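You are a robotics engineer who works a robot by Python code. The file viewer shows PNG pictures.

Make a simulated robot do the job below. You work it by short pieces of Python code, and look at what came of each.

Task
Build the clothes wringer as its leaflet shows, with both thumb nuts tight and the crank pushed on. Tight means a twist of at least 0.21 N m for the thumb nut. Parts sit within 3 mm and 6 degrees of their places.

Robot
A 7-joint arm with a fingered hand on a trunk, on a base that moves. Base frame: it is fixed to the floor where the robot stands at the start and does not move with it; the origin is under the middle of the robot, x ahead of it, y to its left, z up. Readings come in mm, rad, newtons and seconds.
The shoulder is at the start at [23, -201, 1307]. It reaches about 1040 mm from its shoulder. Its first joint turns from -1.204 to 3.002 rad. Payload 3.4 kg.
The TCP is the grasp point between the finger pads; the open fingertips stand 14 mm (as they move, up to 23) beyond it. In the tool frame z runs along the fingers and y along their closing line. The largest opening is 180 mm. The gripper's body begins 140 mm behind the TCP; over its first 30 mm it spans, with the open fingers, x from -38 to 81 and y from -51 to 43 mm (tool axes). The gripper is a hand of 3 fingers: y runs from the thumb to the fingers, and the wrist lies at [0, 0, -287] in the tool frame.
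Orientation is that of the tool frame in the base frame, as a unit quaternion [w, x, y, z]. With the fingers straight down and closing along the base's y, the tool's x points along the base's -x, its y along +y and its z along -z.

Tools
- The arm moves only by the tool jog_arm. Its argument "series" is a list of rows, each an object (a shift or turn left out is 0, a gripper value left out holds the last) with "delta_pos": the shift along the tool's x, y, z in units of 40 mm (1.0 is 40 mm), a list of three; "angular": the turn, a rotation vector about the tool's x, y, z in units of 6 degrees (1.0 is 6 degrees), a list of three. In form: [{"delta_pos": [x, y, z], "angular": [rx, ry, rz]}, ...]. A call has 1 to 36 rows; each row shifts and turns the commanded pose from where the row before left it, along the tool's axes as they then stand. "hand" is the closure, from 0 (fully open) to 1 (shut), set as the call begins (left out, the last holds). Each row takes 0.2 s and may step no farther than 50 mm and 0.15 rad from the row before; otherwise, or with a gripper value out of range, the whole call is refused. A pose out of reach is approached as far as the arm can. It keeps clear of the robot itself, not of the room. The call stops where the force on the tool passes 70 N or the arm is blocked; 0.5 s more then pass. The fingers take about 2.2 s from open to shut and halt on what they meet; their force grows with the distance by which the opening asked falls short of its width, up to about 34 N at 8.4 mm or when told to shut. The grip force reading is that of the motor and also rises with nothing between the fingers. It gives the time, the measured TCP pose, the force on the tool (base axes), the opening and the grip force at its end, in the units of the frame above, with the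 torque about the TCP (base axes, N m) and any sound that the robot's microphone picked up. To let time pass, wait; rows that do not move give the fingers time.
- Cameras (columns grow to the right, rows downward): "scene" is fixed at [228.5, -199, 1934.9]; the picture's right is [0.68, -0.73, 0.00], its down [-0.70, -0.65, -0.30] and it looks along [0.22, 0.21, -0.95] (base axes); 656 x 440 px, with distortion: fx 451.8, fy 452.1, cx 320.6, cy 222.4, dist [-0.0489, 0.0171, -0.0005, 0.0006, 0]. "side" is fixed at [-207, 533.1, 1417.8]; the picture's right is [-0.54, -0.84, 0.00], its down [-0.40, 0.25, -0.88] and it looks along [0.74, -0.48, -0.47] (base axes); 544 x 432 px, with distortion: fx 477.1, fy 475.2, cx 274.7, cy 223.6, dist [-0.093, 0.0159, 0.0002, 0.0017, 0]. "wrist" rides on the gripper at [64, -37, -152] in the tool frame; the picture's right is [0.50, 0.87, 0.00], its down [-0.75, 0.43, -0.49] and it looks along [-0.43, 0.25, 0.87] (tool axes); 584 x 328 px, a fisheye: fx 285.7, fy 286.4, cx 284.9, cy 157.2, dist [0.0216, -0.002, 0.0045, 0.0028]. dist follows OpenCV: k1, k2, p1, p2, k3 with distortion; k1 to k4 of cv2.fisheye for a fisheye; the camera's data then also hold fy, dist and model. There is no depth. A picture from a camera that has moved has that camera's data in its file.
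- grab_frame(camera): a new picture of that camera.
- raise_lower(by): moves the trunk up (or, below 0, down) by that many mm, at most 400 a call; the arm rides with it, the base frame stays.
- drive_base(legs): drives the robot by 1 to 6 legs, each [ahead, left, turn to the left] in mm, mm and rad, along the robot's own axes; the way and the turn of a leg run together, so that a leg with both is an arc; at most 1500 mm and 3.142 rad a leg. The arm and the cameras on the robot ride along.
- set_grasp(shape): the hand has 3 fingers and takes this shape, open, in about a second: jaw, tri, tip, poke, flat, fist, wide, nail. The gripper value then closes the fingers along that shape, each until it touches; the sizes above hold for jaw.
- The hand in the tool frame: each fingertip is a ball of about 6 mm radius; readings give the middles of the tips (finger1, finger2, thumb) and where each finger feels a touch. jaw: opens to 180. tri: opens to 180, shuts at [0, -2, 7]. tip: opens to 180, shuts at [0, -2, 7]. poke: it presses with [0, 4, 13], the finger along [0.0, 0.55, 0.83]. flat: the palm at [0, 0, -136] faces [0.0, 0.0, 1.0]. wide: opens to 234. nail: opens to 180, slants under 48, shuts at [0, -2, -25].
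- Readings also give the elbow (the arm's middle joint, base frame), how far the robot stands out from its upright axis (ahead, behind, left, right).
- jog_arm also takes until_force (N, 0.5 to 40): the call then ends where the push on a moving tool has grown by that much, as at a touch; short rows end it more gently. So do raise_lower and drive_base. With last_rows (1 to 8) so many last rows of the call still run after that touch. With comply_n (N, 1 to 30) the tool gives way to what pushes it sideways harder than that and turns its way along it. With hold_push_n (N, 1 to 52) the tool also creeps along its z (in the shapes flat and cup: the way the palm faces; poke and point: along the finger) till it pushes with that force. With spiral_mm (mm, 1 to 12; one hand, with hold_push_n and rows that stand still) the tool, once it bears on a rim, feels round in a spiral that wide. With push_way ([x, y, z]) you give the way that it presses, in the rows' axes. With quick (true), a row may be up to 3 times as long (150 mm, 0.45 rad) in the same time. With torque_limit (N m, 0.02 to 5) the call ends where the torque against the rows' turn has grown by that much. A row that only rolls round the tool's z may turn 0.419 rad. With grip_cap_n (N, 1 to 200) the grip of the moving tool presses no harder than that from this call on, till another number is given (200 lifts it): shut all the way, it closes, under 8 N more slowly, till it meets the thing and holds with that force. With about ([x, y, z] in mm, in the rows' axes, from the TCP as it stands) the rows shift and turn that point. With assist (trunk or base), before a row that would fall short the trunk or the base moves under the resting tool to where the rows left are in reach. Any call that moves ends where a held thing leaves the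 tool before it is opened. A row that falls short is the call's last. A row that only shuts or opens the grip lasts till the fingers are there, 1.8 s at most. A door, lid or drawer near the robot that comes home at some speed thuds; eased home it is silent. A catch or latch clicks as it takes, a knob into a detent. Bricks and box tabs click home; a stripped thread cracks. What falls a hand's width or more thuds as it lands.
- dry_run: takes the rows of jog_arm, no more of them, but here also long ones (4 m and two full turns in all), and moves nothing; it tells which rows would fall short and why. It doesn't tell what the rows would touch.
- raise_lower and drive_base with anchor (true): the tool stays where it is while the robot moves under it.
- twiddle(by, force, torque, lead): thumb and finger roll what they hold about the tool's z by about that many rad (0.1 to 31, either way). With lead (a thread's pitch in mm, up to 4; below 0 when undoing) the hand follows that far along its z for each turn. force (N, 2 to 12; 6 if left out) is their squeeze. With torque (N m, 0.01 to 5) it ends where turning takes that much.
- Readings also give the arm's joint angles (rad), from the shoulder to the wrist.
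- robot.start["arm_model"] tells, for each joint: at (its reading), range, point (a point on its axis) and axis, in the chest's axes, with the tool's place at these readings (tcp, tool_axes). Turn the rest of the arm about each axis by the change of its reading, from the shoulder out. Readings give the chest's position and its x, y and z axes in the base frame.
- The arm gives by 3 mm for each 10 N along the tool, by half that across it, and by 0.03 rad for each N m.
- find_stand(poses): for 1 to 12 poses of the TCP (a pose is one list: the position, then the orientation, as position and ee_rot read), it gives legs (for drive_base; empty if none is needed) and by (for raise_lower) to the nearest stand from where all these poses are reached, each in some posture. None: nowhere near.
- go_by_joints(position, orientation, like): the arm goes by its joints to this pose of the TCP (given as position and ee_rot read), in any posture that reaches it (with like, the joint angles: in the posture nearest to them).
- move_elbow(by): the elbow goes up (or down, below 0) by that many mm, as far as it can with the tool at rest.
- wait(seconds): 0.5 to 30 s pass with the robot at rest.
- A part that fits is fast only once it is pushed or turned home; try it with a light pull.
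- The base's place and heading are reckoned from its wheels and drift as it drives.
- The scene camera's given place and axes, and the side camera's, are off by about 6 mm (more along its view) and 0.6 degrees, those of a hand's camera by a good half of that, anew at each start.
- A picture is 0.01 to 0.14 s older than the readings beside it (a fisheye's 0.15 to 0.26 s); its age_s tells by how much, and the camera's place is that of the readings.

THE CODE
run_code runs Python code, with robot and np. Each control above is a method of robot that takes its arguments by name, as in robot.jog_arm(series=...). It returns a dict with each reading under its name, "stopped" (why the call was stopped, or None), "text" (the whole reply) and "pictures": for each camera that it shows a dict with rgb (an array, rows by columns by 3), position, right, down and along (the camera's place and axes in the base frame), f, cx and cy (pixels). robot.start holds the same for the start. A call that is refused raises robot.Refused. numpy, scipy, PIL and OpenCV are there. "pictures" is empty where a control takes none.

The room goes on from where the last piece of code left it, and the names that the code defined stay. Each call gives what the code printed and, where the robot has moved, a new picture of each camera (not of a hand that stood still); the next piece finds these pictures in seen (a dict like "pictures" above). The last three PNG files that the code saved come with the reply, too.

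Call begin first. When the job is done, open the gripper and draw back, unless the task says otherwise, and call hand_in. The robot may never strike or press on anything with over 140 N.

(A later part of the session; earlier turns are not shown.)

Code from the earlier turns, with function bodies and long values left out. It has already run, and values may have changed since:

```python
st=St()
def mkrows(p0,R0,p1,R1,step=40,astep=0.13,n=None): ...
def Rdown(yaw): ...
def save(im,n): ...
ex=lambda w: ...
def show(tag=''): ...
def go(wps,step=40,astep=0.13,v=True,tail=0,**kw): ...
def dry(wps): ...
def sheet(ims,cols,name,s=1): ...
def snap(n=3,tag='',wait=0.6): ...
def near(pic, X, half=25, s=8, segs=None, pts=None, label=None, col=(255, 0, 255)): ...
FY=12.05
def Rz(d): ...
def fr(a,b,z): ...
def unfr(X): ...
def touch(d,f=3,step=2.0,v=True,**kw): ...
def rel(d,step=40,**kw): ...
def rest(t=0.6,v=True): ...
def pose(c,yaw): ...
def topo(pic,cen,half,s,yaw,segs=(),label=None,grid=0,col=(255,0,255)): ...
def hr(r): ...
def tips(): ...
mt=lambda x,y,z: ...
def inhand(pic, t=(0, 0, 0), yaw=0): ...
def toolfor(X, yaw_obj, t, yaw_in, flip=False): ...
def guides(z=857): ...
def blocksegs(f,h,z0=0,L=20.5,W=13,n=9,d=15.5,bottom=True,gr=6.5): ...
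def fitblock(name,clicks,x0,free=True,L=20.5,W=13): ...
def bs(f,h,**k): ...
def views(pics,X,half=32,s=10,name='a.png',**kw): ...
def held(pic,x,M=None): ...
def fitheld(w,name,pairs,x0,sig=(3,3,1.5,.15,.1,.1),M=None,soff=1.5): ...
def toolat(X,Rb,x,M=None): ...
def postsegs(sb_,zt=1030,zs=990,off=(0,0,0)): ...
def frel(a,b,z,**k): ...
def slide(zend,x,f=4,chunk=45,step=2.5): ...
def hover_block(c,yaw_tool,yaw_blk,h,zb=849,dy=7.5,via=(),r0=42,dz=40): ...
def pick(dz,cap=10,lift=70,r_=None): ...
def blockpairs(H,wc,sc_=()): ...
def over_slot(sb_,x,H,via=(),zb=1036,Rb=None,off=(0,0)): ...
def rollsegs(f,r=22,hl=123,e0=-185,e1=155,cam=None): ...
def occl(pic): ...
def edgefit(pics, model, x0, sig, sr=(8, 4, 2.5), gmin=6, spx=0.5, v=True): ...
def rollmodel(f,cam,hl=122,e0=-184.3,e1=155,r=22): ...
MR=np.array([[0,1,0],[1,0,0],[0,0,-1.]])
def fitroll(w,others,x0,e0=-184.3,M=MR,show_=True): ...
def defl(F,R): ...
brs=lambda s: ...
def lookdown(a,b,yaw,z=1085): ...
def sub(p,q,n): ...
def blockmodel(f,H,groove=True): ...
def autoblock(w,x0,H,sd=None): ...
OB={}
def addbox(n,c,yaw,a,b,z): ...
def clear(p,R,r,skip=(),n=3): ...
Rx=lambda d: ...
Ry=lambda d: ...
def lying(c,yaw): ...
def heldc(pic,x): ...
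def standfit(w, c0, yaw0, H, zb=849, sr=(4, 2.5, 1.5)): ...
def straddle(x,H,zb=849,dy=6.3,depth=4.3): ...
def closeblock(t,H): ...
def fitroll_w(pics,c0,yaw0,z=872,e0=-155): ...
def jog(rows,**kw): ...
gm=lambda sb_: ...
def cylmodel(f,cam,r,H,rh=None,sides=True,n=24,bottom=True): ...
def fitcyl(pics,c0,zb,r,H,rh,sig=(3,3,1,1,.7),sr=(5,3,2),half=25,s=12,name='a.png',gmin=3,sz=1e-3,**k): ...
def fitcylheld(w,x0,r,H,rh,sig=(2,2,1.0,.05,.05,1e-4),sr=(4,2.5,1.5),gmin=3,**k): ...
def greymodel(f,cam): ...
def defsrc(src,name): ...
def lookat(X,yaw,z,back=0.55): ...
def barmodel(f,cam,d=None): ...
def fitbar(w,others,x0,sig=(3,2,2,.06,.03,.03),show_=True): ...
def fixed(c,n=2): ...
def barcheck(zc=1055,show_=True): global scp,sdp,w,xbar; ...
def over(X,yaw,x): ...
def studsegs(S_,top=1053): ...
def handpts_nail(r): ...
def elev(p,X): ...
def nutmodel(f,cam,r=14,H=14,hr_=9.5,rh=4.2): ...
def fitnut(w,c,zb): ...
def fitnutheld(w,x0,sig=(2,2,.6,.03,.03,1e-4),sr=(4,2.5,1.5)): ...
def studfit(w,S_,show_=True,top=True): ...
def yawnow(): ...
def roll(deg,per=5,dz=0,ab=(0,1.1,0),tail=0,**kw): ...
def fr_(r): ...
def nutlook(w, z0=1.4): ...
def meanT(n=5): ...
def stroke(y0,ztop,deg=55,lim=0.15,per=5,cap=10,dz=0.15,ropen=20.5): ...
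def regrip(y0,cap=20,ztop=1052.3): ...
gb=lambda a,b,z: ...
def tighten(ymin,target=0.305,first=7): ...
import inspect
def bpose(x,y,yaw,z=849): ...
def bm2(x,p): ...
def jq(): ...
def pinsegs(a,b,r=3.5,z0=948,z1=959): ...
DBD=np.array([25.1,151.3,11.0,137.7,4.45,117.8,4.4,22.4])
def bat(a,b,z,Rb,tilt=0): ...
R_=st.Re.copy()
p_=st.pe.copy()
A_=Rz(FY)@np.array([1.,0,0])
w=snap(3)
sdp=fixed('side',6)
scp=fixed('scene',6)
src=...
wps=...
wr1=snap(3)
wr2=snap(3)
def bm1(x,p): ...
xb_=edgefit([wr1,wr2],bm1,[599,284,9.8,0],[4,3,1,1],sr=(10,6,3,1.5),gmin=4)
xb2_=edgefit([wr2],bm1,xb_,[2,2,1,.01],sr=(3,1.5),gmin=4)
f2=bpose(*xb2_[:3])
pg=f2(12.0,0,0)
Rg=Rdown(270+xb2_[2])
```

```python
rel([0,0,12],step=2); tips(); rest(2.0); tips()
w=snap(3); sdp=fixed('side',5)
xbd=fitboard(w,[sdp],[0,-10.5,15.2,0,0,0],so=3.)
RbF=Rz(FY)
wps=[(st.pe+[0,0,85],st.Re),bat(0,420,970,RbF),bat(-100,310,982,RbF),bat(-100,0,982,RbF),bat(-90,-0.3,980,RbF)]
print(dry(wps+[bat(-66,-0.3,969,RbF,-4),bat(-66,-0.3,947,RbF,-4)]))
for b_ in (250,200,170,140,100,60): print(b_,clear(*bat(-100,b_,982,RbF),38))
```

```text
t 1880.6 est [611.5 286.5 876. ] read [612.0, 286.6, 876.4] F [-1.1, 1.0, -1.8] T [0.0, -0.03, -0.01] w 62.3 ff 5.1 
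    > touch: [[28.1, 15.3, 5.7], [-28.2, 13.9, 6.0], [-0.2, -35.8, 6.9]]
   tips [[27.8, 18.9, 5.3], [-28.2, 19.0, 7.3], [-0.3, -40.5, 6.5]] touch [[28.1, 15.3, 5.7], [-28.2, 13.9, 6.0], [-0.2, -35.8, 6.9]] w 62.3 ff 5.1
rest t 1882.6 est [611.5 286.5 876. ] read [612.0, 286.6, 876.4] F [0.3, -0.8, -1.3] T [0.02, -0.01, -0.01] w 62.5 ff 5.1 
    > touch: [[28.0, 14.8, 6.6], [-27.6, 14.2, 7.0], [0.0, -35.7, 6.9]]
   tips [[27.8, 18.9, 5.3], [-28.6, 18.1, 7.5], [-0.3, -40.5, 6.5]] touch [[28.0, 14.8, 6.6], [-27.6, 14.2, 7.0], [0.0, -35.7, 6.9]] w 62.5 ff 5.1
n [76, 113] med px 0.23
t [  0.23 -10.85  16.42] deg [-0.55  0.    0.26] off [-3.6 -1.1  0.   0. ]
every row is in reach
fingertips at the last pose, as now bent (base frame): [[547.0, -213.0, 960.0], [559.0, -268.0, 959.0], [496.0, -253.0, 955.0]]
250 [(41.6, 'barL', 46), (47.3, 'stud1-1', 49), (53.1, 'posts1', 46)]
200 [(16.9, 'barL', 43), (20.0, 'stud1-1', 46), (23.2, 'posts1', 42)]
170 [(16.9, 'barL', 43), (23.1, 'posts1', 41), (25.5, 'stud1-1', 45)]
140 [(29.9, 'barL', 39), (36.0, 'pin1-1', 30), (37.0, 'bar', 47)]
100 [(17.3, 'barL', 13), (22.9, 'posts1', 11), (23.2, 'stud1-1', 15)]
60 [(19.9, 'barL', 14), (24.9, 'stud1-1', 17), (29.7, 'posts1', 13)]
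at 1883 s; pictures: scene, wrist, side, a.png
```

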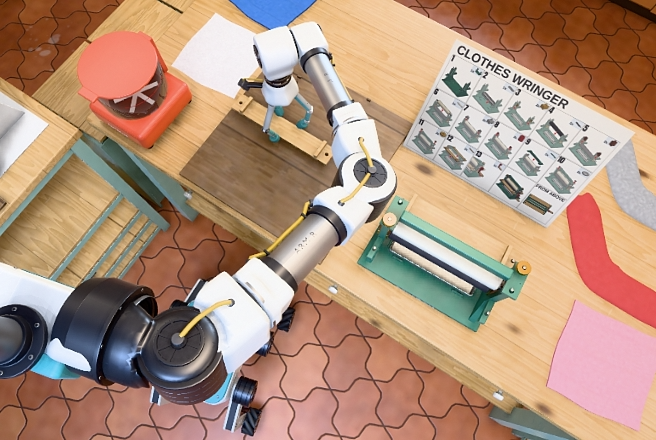

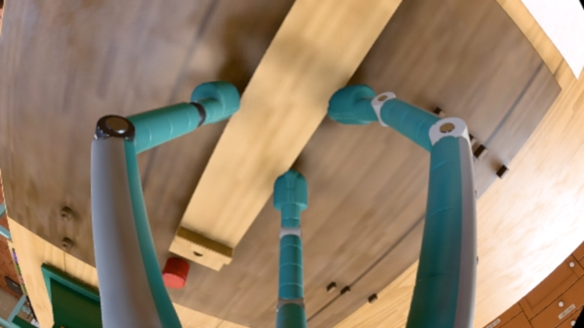

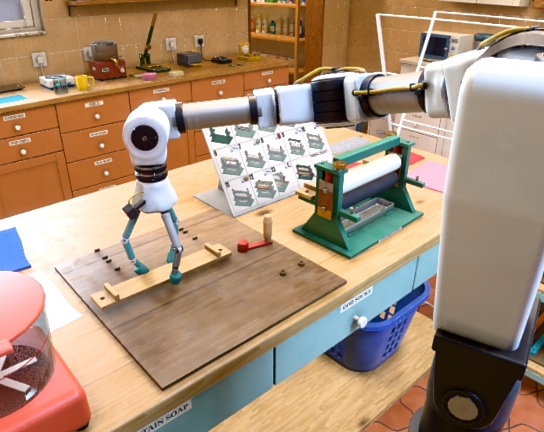

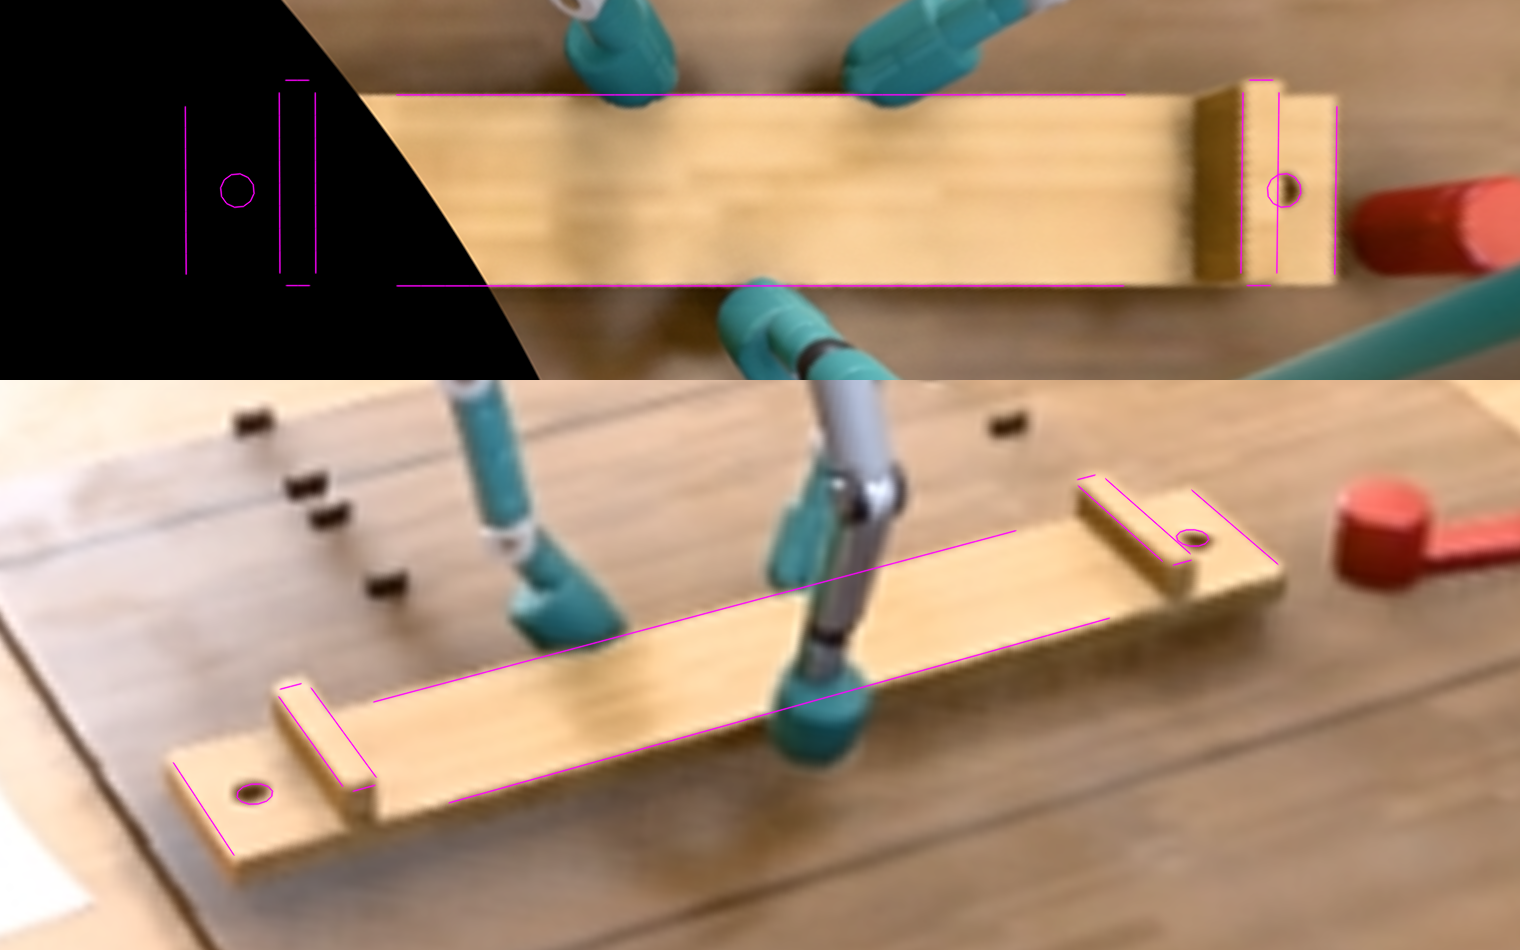

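```python
go(wps[:3],step=15); tips(); jq()
go(wps[3:],step=15,until_force=5); tips(); jq()
w=snap(4); sdp=fixed('side',5); scp=fixed('scene',5)
xbd=fitboard(w,[sdp,scp],xbd,sig=(2,1,1,.02,.02,.02),sr=(4,2.5,1.5))
g=held(w,xbd,MR);print([unfr(g(0,b,0)).round(1) for b in(-138,138)])
```

```text
t 1888.8 est [437.5  52.5 999.2] read [436.5, 52.2, 999.7] F [-0.1, 0.8, -0.2] T [0.02, -0.04, -0.02] w 62.5 ff 5.0 
    > touch: [[28.6, 13.8, 6.2], [-28.3, 13.2, 6.5], [0.1, -35.8, 6.6]]
   tips [[29.9, 17.6, 6.1], [-28.6, 18.1, 7.5], [-0.3, -40.5, 6.5]] touch [[28.6, 13.8, 6.2], [-28.3, 13.2, 6.5], [0.1, -35.8, 6.6]] w 62.5 ff 5.0
   q [ 1.31  1.19 -1.31  2.18 -1.64  1.65 -1.94] elbow [414.8, -299.3, 1267.3] chest z 1304.7
 t 1902.6 est [ 513.2 -249.4  995.7] read [513.2, -249.9, 995.5] F [0.6, -0.2, -1.2] T [-0.01, 0.01, -0.05] w 62.3 ff 5.2 
    > touch: [[27.6, 14.5, 6.3], [-27.7, 14.1, 7.2], [-0.2, -36.1, 6.6]]
   tips [[27.0, 18.1, 6.9], [-27.9, 18.5, 6.6], [-0.3, -40.5, 6.5]] touch [[27.6, 14.5, 6.3], [-27.7, 14.1, 7.2], [-0.2, -36.1, 6.6]] w 62.3 ff 5.2
   q [ 1.2   1.87 -1.32  1.87 -1.5   1.43 -2.9 ] elbow [212.3, -425.5, 1336.7] chest z 1299.1
n [70, 95, 111] med px 0.27
t [ -0.07 -10.86  17.04] deg [-0.24  0.37  0.08] off [ 0.4 -0.8 -1.1 -0.2]
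[array([ -89.3, -139.1,  977.7]), array([-90.3, 136.9, 979.8])]
at 1903 s; pictures: scene, wrist, side, a.png
```

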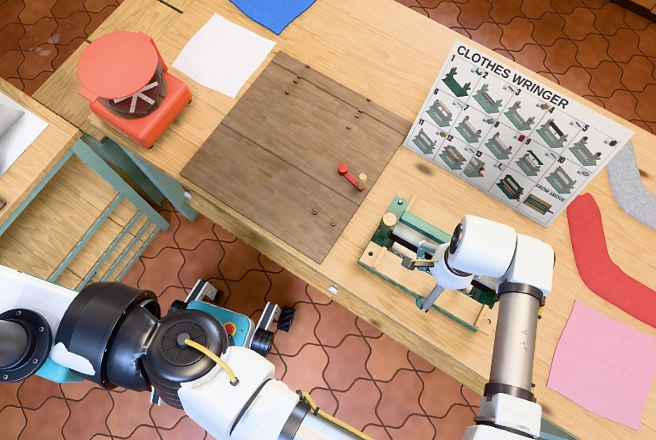

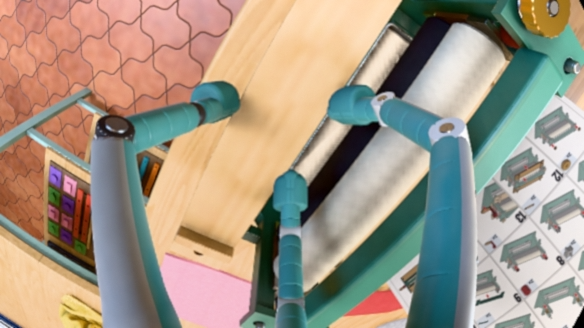

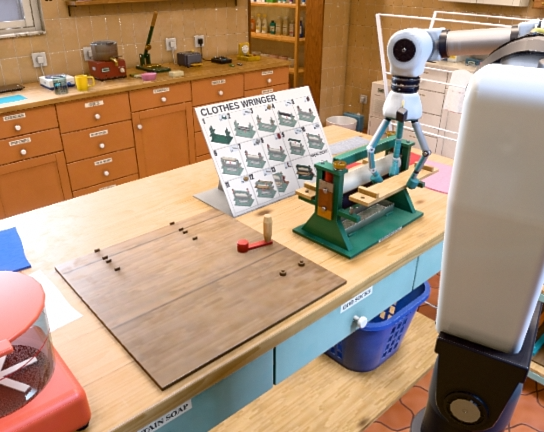

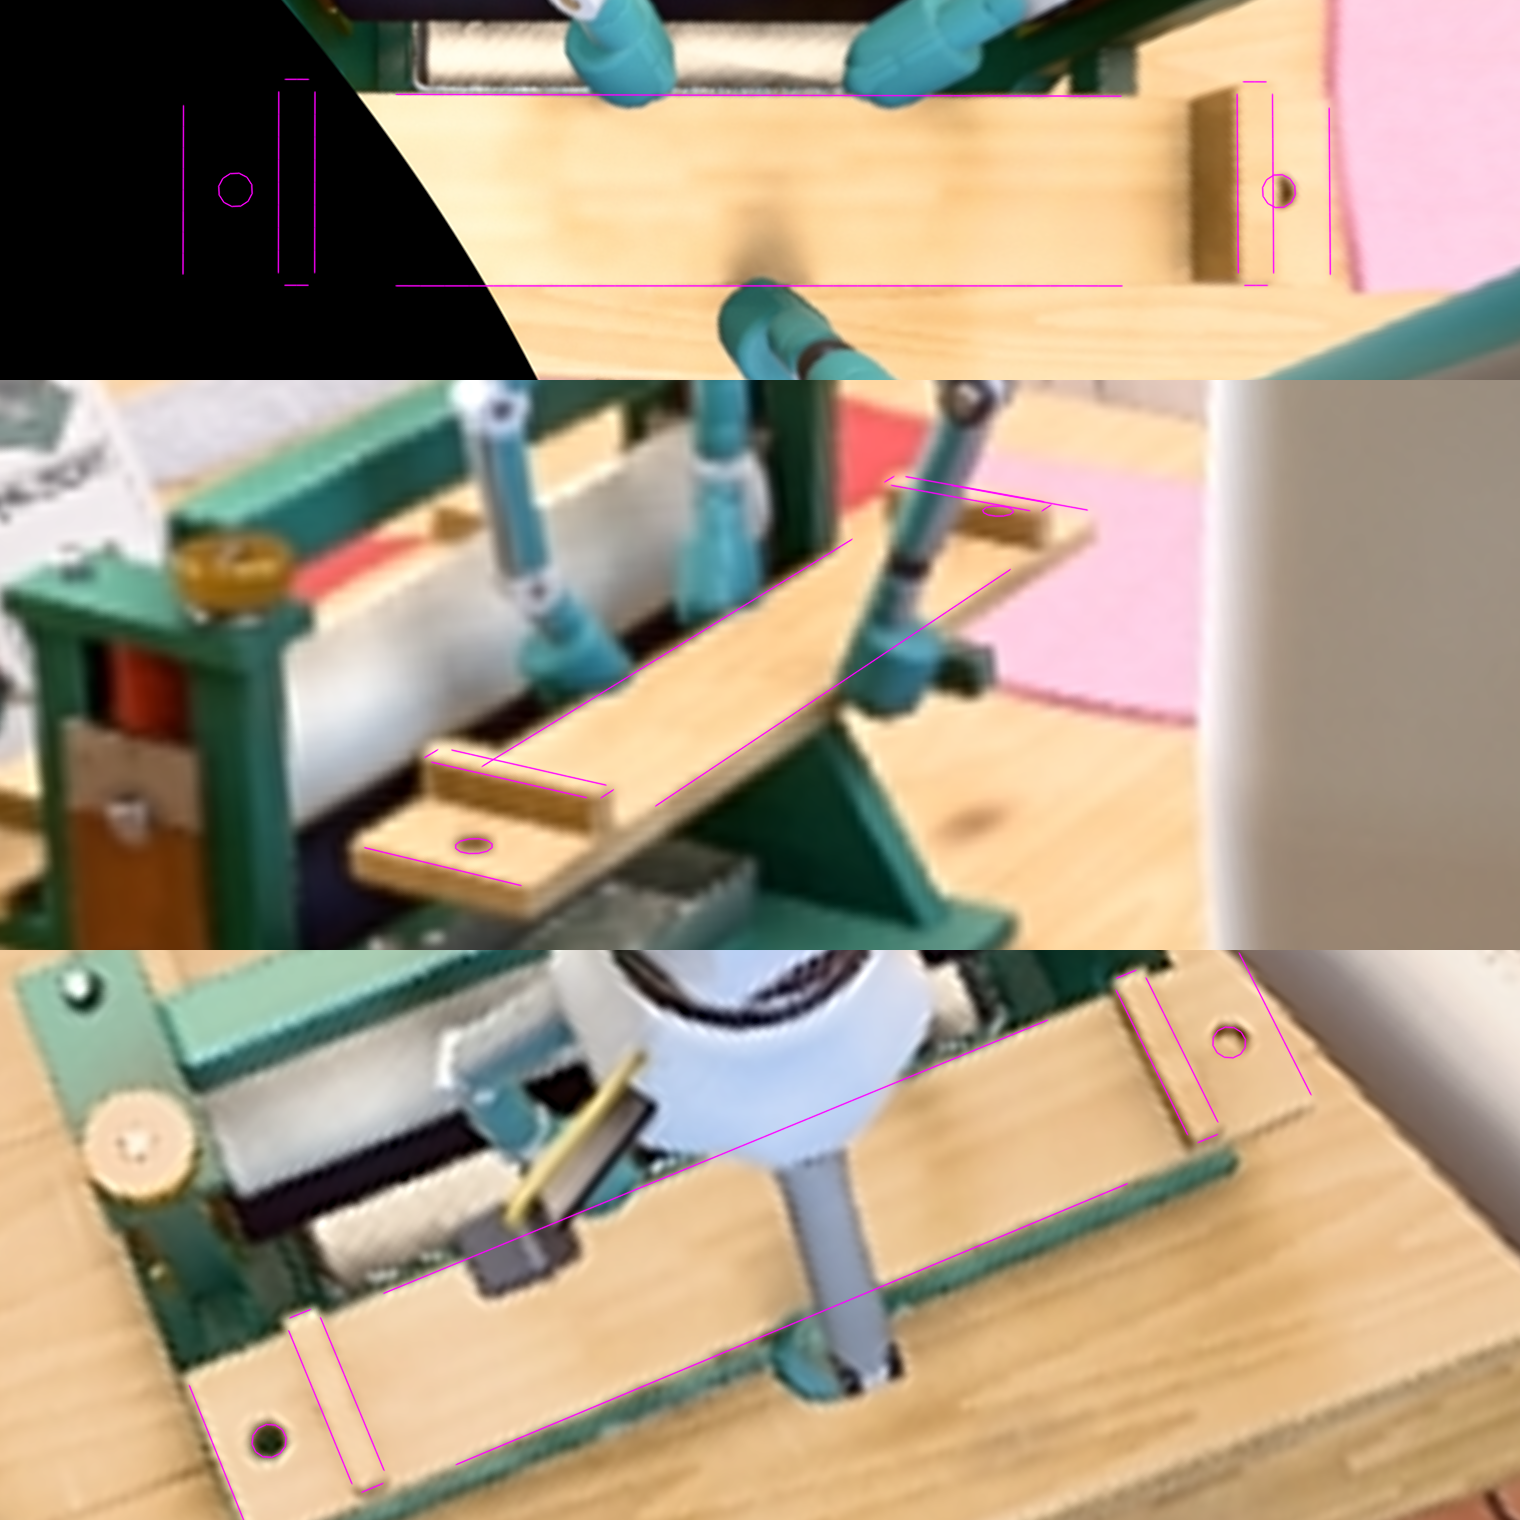

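```python
p_,R_=bat(-66,-0.3,967,RbF,-4); print(R_[:,2], clear(p_,R_,35))
wps=[bat(-78,-0.3,971,RbF,-4),(p_,R_)];print(dry(wps))
go(wps,step=3,until_force=3); tips(); jq()
boardcheck(-66,sig=(1,.5,1,.01,.01,.005))
```

```text
[ 0.065  0.007 -0.998] [(6.7, 'rollers', 36), (8.4, 'bar', 47), (56.5, 'barL', 19)]
every row is in reach
fingertips at the last pose, as now bent (base frame): [[548.0, -213.0, 979.0], [560.0, -268.0, 979.0], [497.0, -253.0, 975.0]]
 t 1905.8 est [ 534.9 -244.1  985. ] read [534.6, -244.7, 985.2] F [-0.2, -1.0, -1.3] T [0.02, 0.02, -0.01] w 62.6 ff 4.9 
    > touch: [[28.4, 13.3, 6.1], [-27.7, 14.7, 6.5], [0.6, -36.0, 7.5]]
   tips [[28.0, 18.5, 6.2], [-28.5, 18.6, 6.8], [-0.3, -40.5, 6.5]] touch [[28.4, 13.3, 6.1], [-27.7, 14.7, 6.5], [0.6, -36.0, 7.5]] w 62.6 ff 4.9
   q [ 1.2   1.86 -1.34  1.88 -1.55  1.34 -2.88] elbow [212.4, -429.7, 1336.3] chest z 1299.1
n [68, 94, 108] med px 0.25
t [  0.76 -10.86  16.28] deg [-0.55  0.32  0.22] off [ 0.2 -0.2 -0.2  0.4]
holes [array([ -66.5, -137.7,  968.2]), array([-65.9, 138.3, 967.8])] edges [array([-91.1,   0.3, 966.1]), array([-41.3,   0.2, 969.9])]
at 1906 s; pictures: scene, wrist, side, a.png
```

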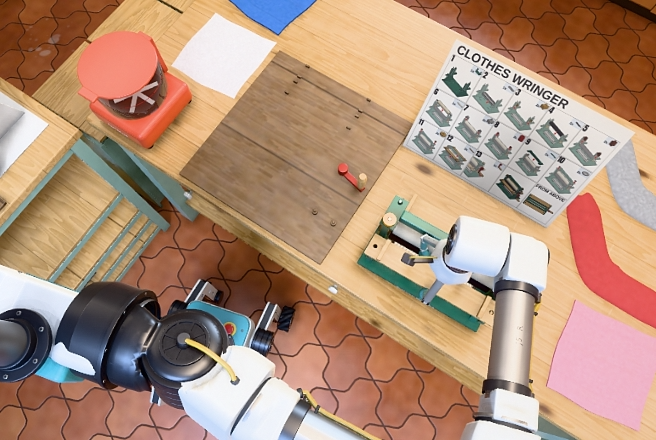

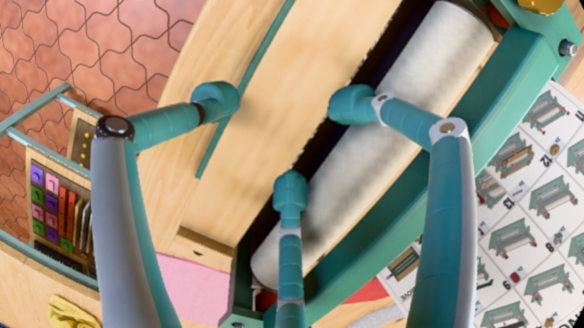

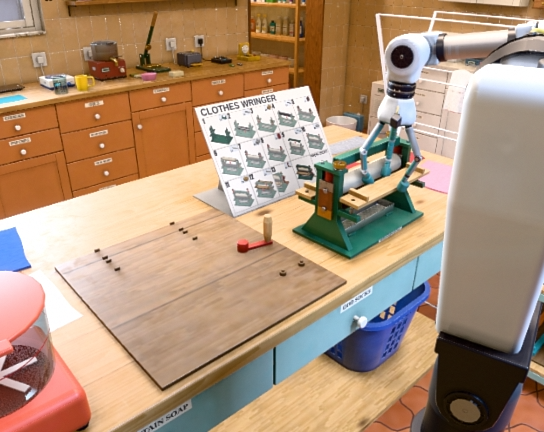

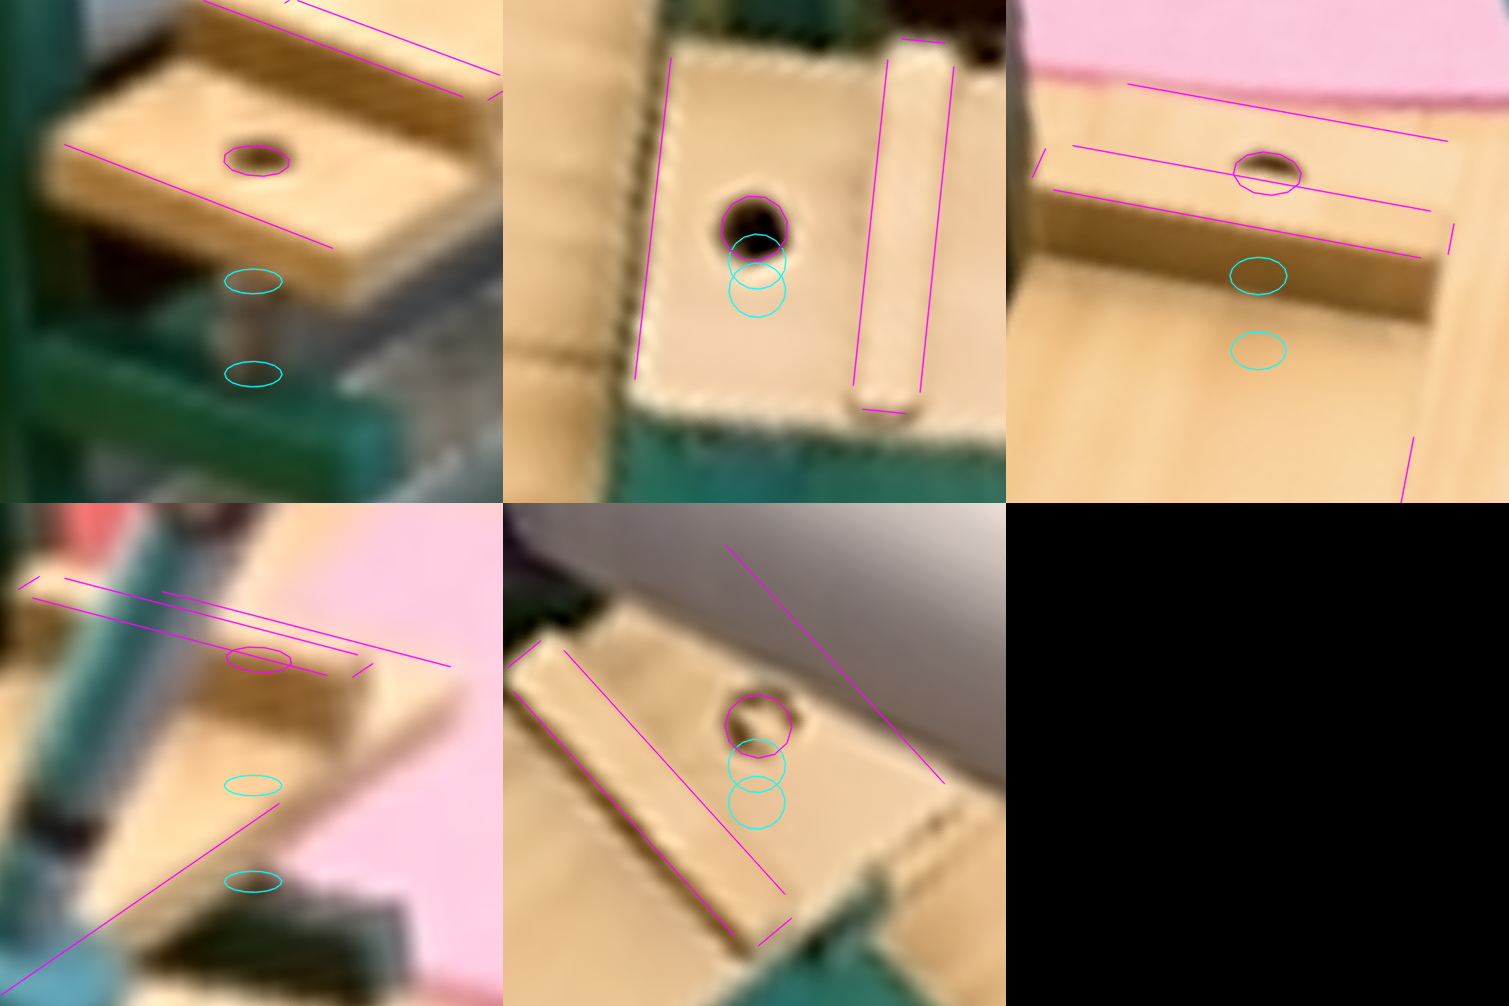

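```python
frel(0.3,-0.4,0)
r=touch([0,0,-13],2.5,1.0); tips()
boardcheck(-66,sig=(1.5,1,1.5,.03,.03,.01),zc=958)
```

```text
t 1906.7 est [ 535.2 -244.4  985. ] read [534.7, -244.5, 985.1] F [-0.4, 0.1, -1.0] T [0.03, 0.01, 0.0] w 62.7 ff 4.9 
    > touch: [[28.5, 13.7, 6.0], [-27.9, 14.2, 7.1], [0.1, -36.0, 7.4]]
touch t 1909.7 est [ 535.1 -244.7  971.5] read [534.9, -245.3, 970.4] F [-0.7, 1.1, -0.4] T [-0.02, -0.02, -0.02] w 62.7 ff 5.3 
    > touch: [[28.8, 14.1, 5.7], [-28.6, 14.4, 7.4], [-0.2, -35.9, 6.5]]
   tips [[27.8, 19.0, 5.9], [-28.5, 18.6, 6.8], [-0.3, -40.5, 6.5]] touch [[28.8, 14.1, 5.7], [-28.6, 14.4, 7.4], [-0.2, -35.9, 6.5]] w 62.7 ff 5.3
n [63, 88, 110] med px 0.25
t [  0.35 -10.8   16.75] deg [-0.97  0.2   0.18] off [-0.3 -0.6  0.2  0.1]
holes [array([ -66.8, -138.9,  954.4]), array([-66.1, 137.1, 953.5])] edges [array([-91.4,  -0.9, 951.9]), array([-41.5,  -1. , 956. ])]
at 1910 s; pictures: scene, wrist, side, a.png
```

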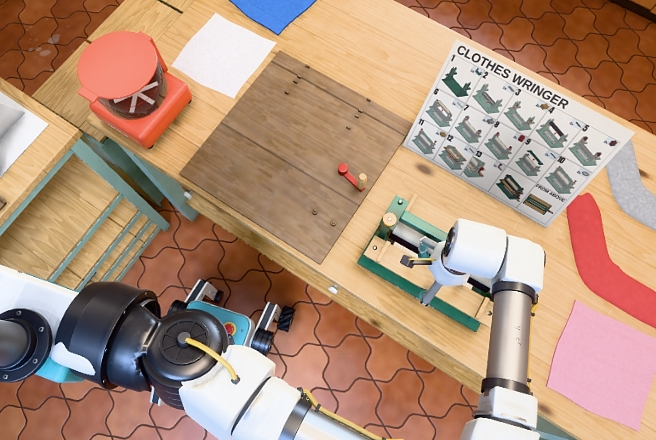

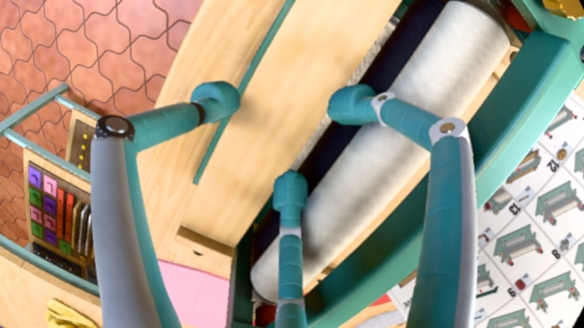

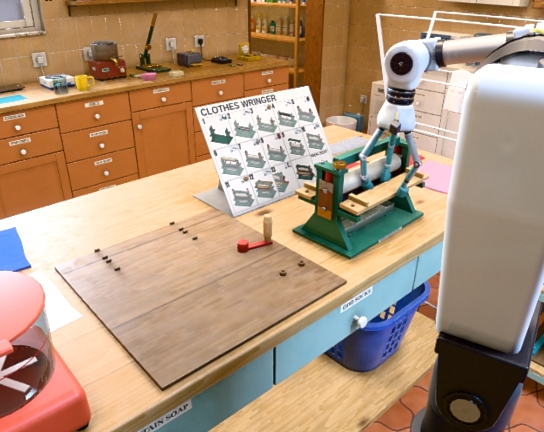

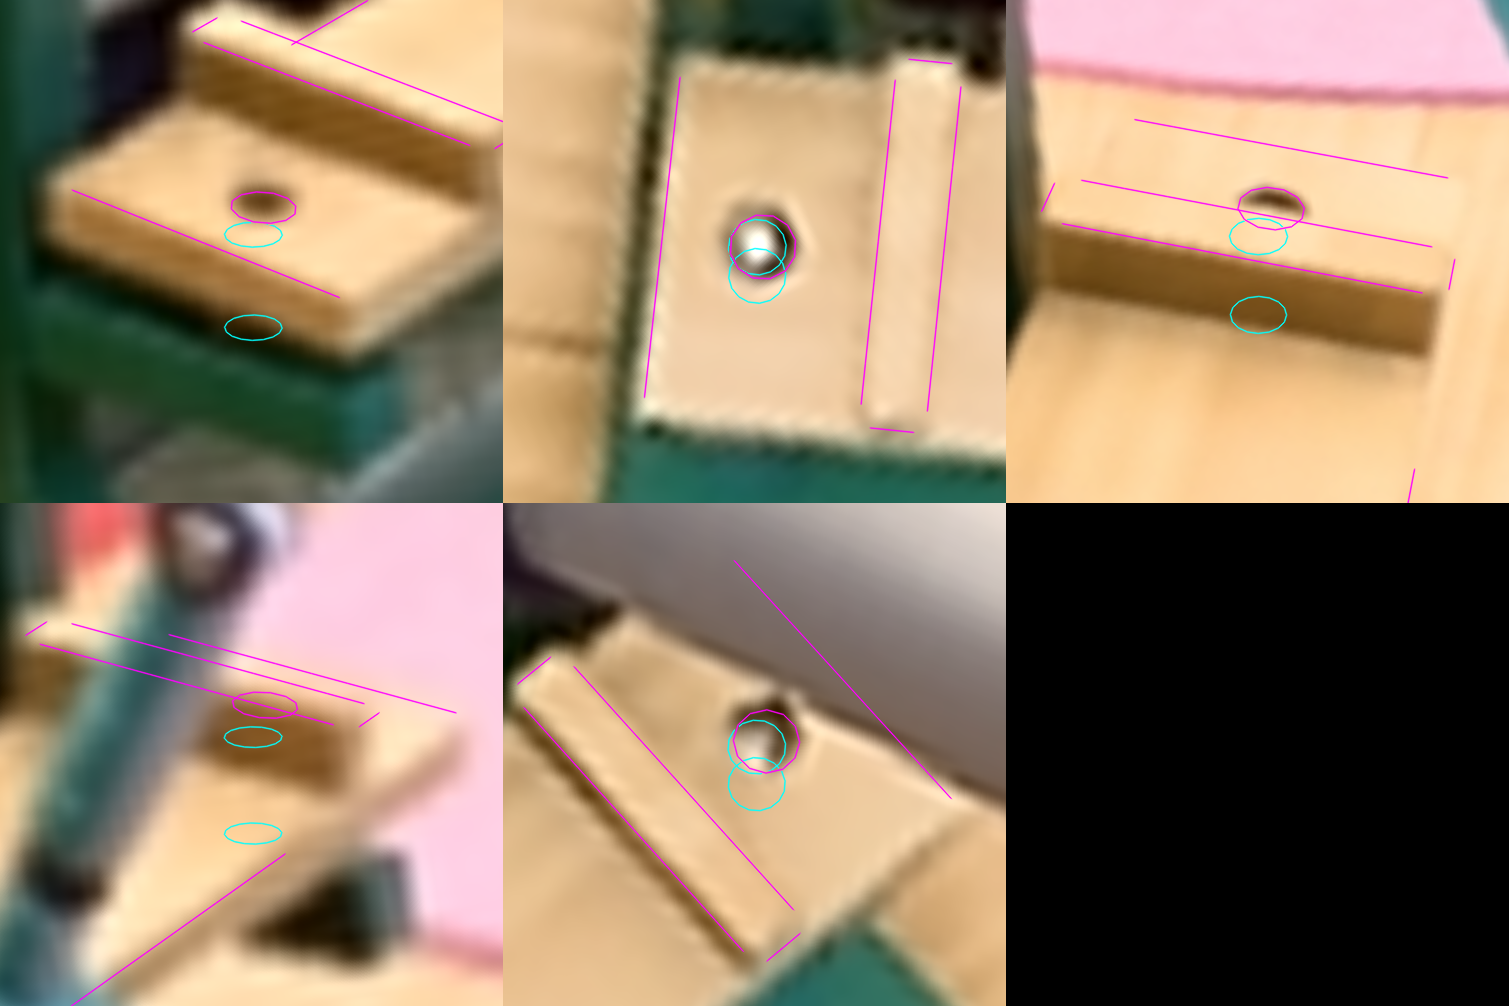

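```python
r=touch([0,0,-4.5],2.5,1.0); tips()
if r['stopped']: frel(0,0,1.0)
A_=Rz(FY)@np.array([-1.,0,0])
r=jog(mkrows(st.pe,st.Re,st.pe+A_*1.2,st.Re,n=3),hand=hr(41)); show(); tips()
rest(0.7); tips()
```

```text
touch t 1911.8 est [ 534.7 -245.1  966.7] read [534.6, -245.6, 966.2] F [0.7, 0.4, -1.7] T [0.02, -0.01, -0.02] w 62.8 ff 4.8 
    > touch: [[27.9, 14.3, 6.1], [-27.9, 13.2, 6.1], [-0.3, -36.3, 7.0]]
   tips [[27.8, 19.0, 5.9], [-28.5, 18.6, 6.8], [-0.3, -40.5, 6.5]] touch [[27.9, 14.3, 6.1], [-27.9, 13.2, 6.1], [-0.3, -36.3, 7.0]] w 62.8 ff 4.8
 t 1913.5 est [ 533.5 -245.6  966.6] read [533.3, -247.2, 966.1] F [0.7, -0.2, 0.1] T [0.0, -0.02, -0.02] w 70.3 ff 0.1 
   tips [[36.2, 20.6, 7.6], [-34.9, 21.3, 6.8], [0.1, -41.4, 6.7]] touch None w 70.3 ff 0.1
rest t 1914.2 est [ 533.5 -245.6  966.6] read [533.2, -247.3, 966.0] F [0.0, -0.2, 0.2] T [0.03, 0.0, -0.02] w 70.4 ff 0.1 
   tips [[36.2, 20.6, 7.6], [-34.9, 21.3, 6.8], [-0.1, -42.8, 7.8]] touch None w 70.4 ff 0.1
at 1914 s; pictures: scene, wrist, side
```

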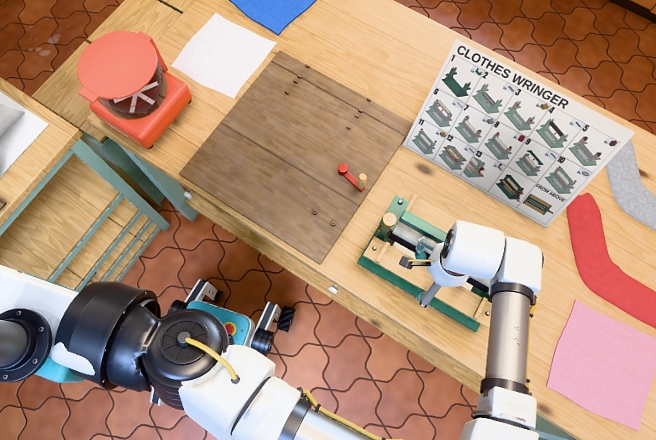

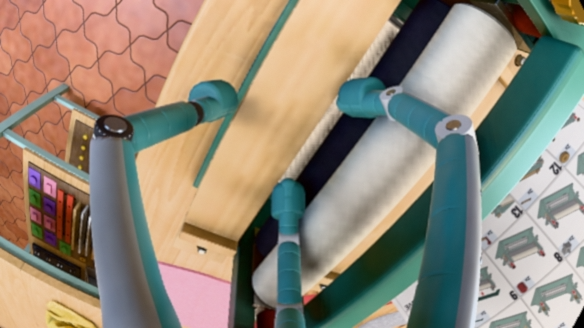

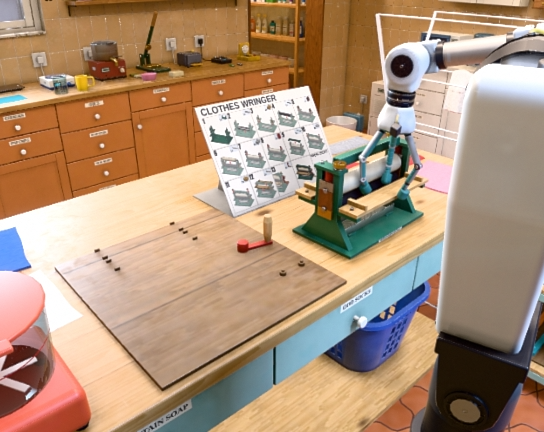

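```python
R_=st.Re.copy();p_=st.pe.copy()
go([(p_+A_*0.5+[0,0,7],R_),(p_+A_*6+[0,0,16],R_),(p_+A_*20+[0,0,40],R_)],step=2,until_force=4); tips()
go([(fr(-95,20,1095),Rdown(270))],step=20); jq()
w=snap(3);sdp=fixed('side',6);scp=fixed('scene',6)
g=seatfit([w,sdp,scp],-66)
sheet([near(p_,fr(-66,sb_*138,955),34,7.4) for p_,sb_ in((sdp,1),(scp,1),(w,1),(w,-1),(scp,-1),(sdp,-1))],3,'a.png')
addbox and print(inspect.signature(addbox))
```

```text
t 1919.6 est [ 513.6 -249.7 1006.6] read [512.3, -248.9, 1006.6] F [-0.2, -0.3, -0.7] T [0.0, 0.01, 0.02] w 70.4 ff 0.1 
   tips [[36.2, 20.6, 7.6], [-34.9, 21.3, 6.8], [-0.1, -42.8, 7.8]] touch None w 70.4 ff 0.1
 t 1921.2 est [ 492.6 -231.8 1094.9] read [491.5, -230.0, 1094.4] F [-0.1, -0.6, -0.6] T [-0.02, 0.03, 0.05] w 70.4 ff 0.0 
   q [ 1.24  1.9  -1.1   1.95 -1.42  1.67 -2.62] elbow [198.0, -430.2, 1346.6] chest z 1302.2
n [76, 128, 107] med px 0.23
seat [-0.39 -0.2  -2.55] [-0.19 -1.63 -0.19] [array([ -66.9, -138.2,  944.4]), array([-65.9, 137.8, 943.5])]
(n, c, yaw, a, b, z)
at 1922 s; pictures: scene, wrist, side, a.png
```

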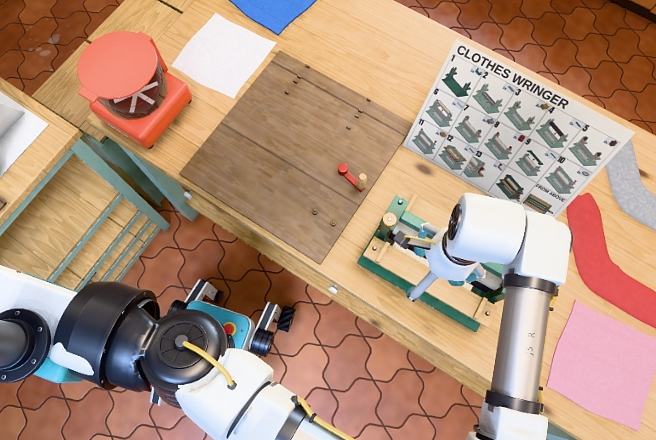

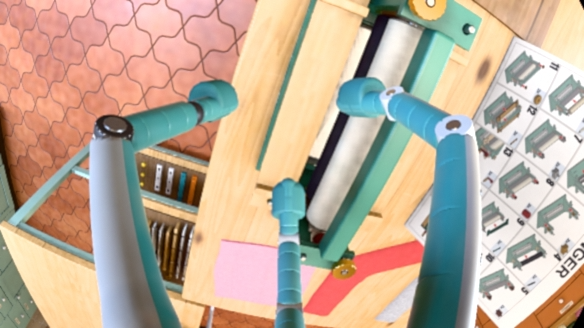

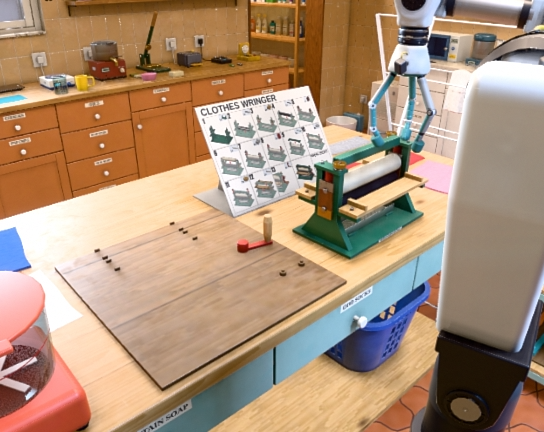

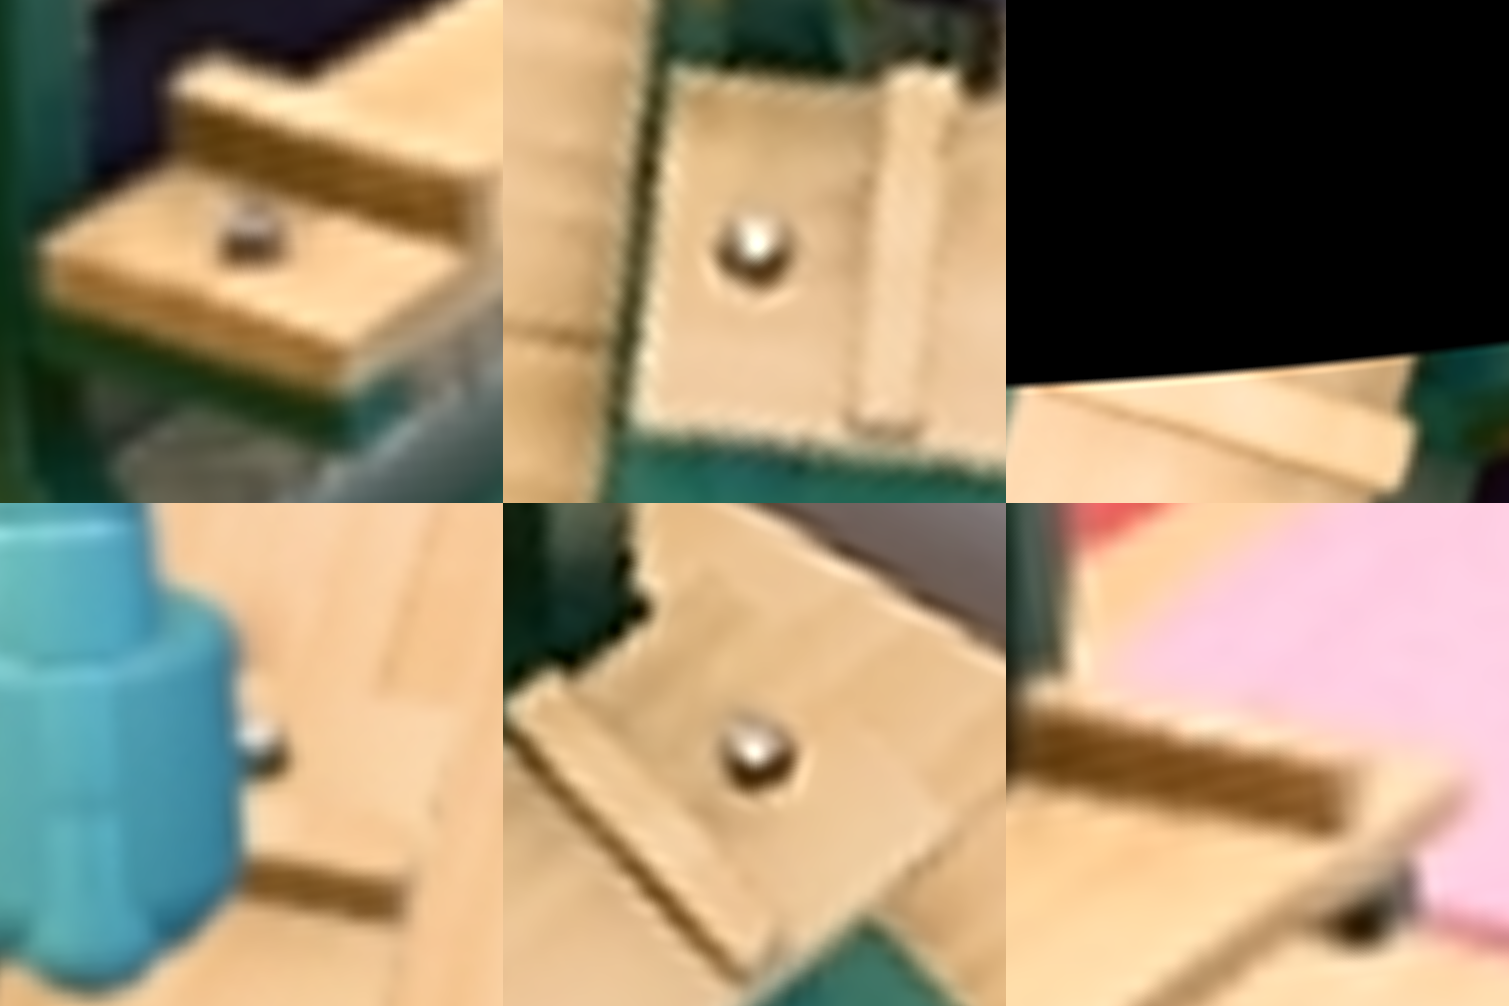

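```python
for s_ in (1,-1):
    OB['board%d'%s_]=(OB['plate'][0],OB['plate'][1],np.array([s_*66-25,-151,946.]),np.array([s_*66+25,151,969.]))
OB['shaft']=(OB['plate'][0],OB['plate'][1],np.array([-6,-183,931.]),np.array([6,-146,944.]))
OB['nutR']=(OB['plate'][0],OB['plate'][1],np.array([10,-153,1037.]),np.array([39,-124,1053.]))
OB['nutL']=(OB['plate'][0],OB['plate'][1],np.array([-39,124,1037.]),np.array([-10,153,1053.]))
Bv=Rz(FY)@np.array([0,1.,0]);Av=Rz(FY)@np.array([1.,0,0])
p1_=fr(0,-235,1000);R1_=Rdown(72)
p2_=fr(0,-215,950);R2_=ex(Av*np.radians(18))@Rdown(72)
print(R2_[:,2],clear(p1_,R1_,41),clear(p2_,R2_,41))
wps=[(fr(-80,-60,1120),Rdown(200)),(fr(-20,-230,1120),Rdown(90)),(fr(0,-245,1080),R1_),(p1_,R1_),(p2_,R2_)]
print(dry(wps))
```

```text
[-0.065  0.302 -0.951] [(12.9, 'nutR', 46), (16.1, 'barR', 43), (26.8, 'posts-1', 42)] [(6.0, 'shaft', 30), (8.0, 'barR', 48), (10.7, 'nutR', 49)]
every row is in reach
fingertips at the last pose, as now bent (base frame): [[604.0, -467.0, 939.0], [626.0, -402.0, 957.0], [675.0, -452.0, 938.0]]
at 1922 s; pictures: scene, wrist, side
```

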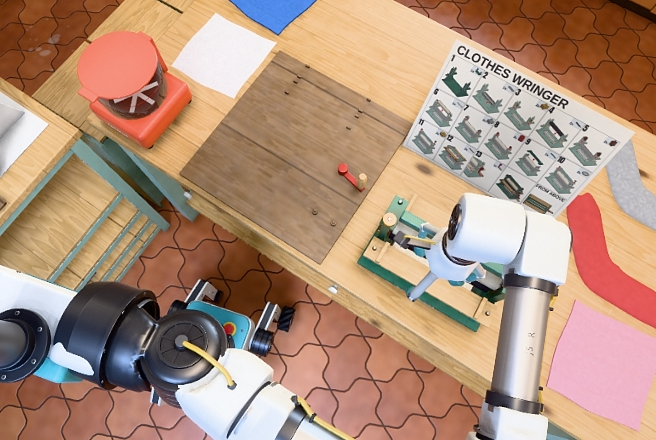

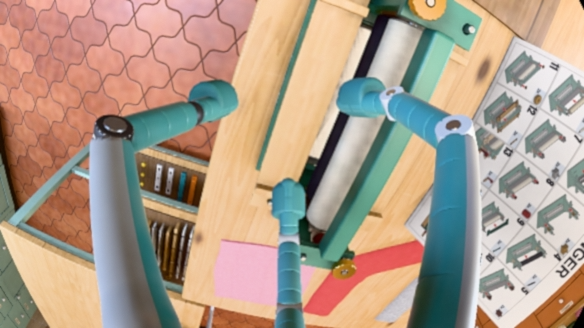

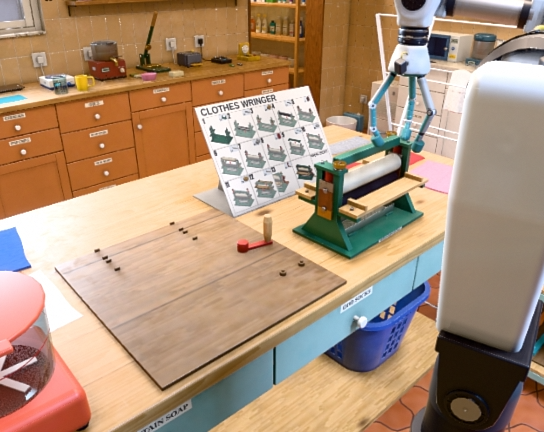

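```python
R1_=Rdown(50);p1_=fr(0,-250,985)
R2_=ex(Av*np.radians(15))@Rdown(50);p2_=fr(-15,-232,925)
R3_=ex(Av*np.radians(10))@Rdown(105);p3_=fr(10,-240,930)
print(clear(p1_,R1_,41),clear(p2_,R2_,41),clear(p3_,R3_,41))
wps=[(fr(-80,-60,1120),Rdown(200)),(fr(-20,-240,1120),Rdown(90)),(fr(0,-255,1080),R1_),(p1_,R1_)]
print(dry(wps+[(p2_,R2_),(p3_,R3_)]))
go(wps[:3]);go(wps[3:],step=20); jq(); ws1=snap(4)
go([(p2_,R2_)],step=15);jq(); ws2=snap(4)
Xs=fr(0,-175,937.6)
sheet([near(p_,Xs,30,10) for p_ in (ws1,ws2)],2,'a.png')
```

```text
[(22.3, 'nutR', 49), (27.4, 'barR', 47), (32.8, 'stud-11', 49)] [(4.1, 'shaft', 33), (26.4, 'barR', 49), (30.3, 'nutR', 49)] [(16.2, 'shaft', 33), (32.5, 'barR', 49), (38.5, 'posts-1', 49)]
every row is in reach
fingertips at the last pose, as now bent (base frame): [[639.0, -503.0, 918.0], [621.0, -436.0, 931.0], [691.0, -453.0, 925.0]]
 t 1929.1 est [ 643.6 -482.3 1081.1] read [643.7, -482.5, 1081.3] F [1.3, 0.2, -0.9] T [-0.03, 0.02, 0.01] w 70.4 ff 0.1 
 t 1930.7 est [ 641.9 -475.6  985.5] read [641.6, -474.8, 986.0] F [-1.2, 0.9, 0.3] T [0.01, 0.01, 0.03] w 70.4 ff 0.1 
   q [ 0.87  1.65 -1.07  0.92 -1.4   1.44  0.41] elbow [284.4, -398.9, 1318.9] chest z 1308.2
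 t 1933.0 est [ 624.1 -462.3  925.2] read [624.4, -463.1, 925.7] F [-0.2, -0.1, -0.7] T [0.01, -0.02, 0.04] w 70.4 ff 0.1 
   q [ 0.75  1.54 -1.19  0.65 -1.02  1.46  0.15] elbow [311.3, -390.3, 1285.4] chest z 1308.2
at 1934 s; pictures: scene, wrist, side, a.png
```

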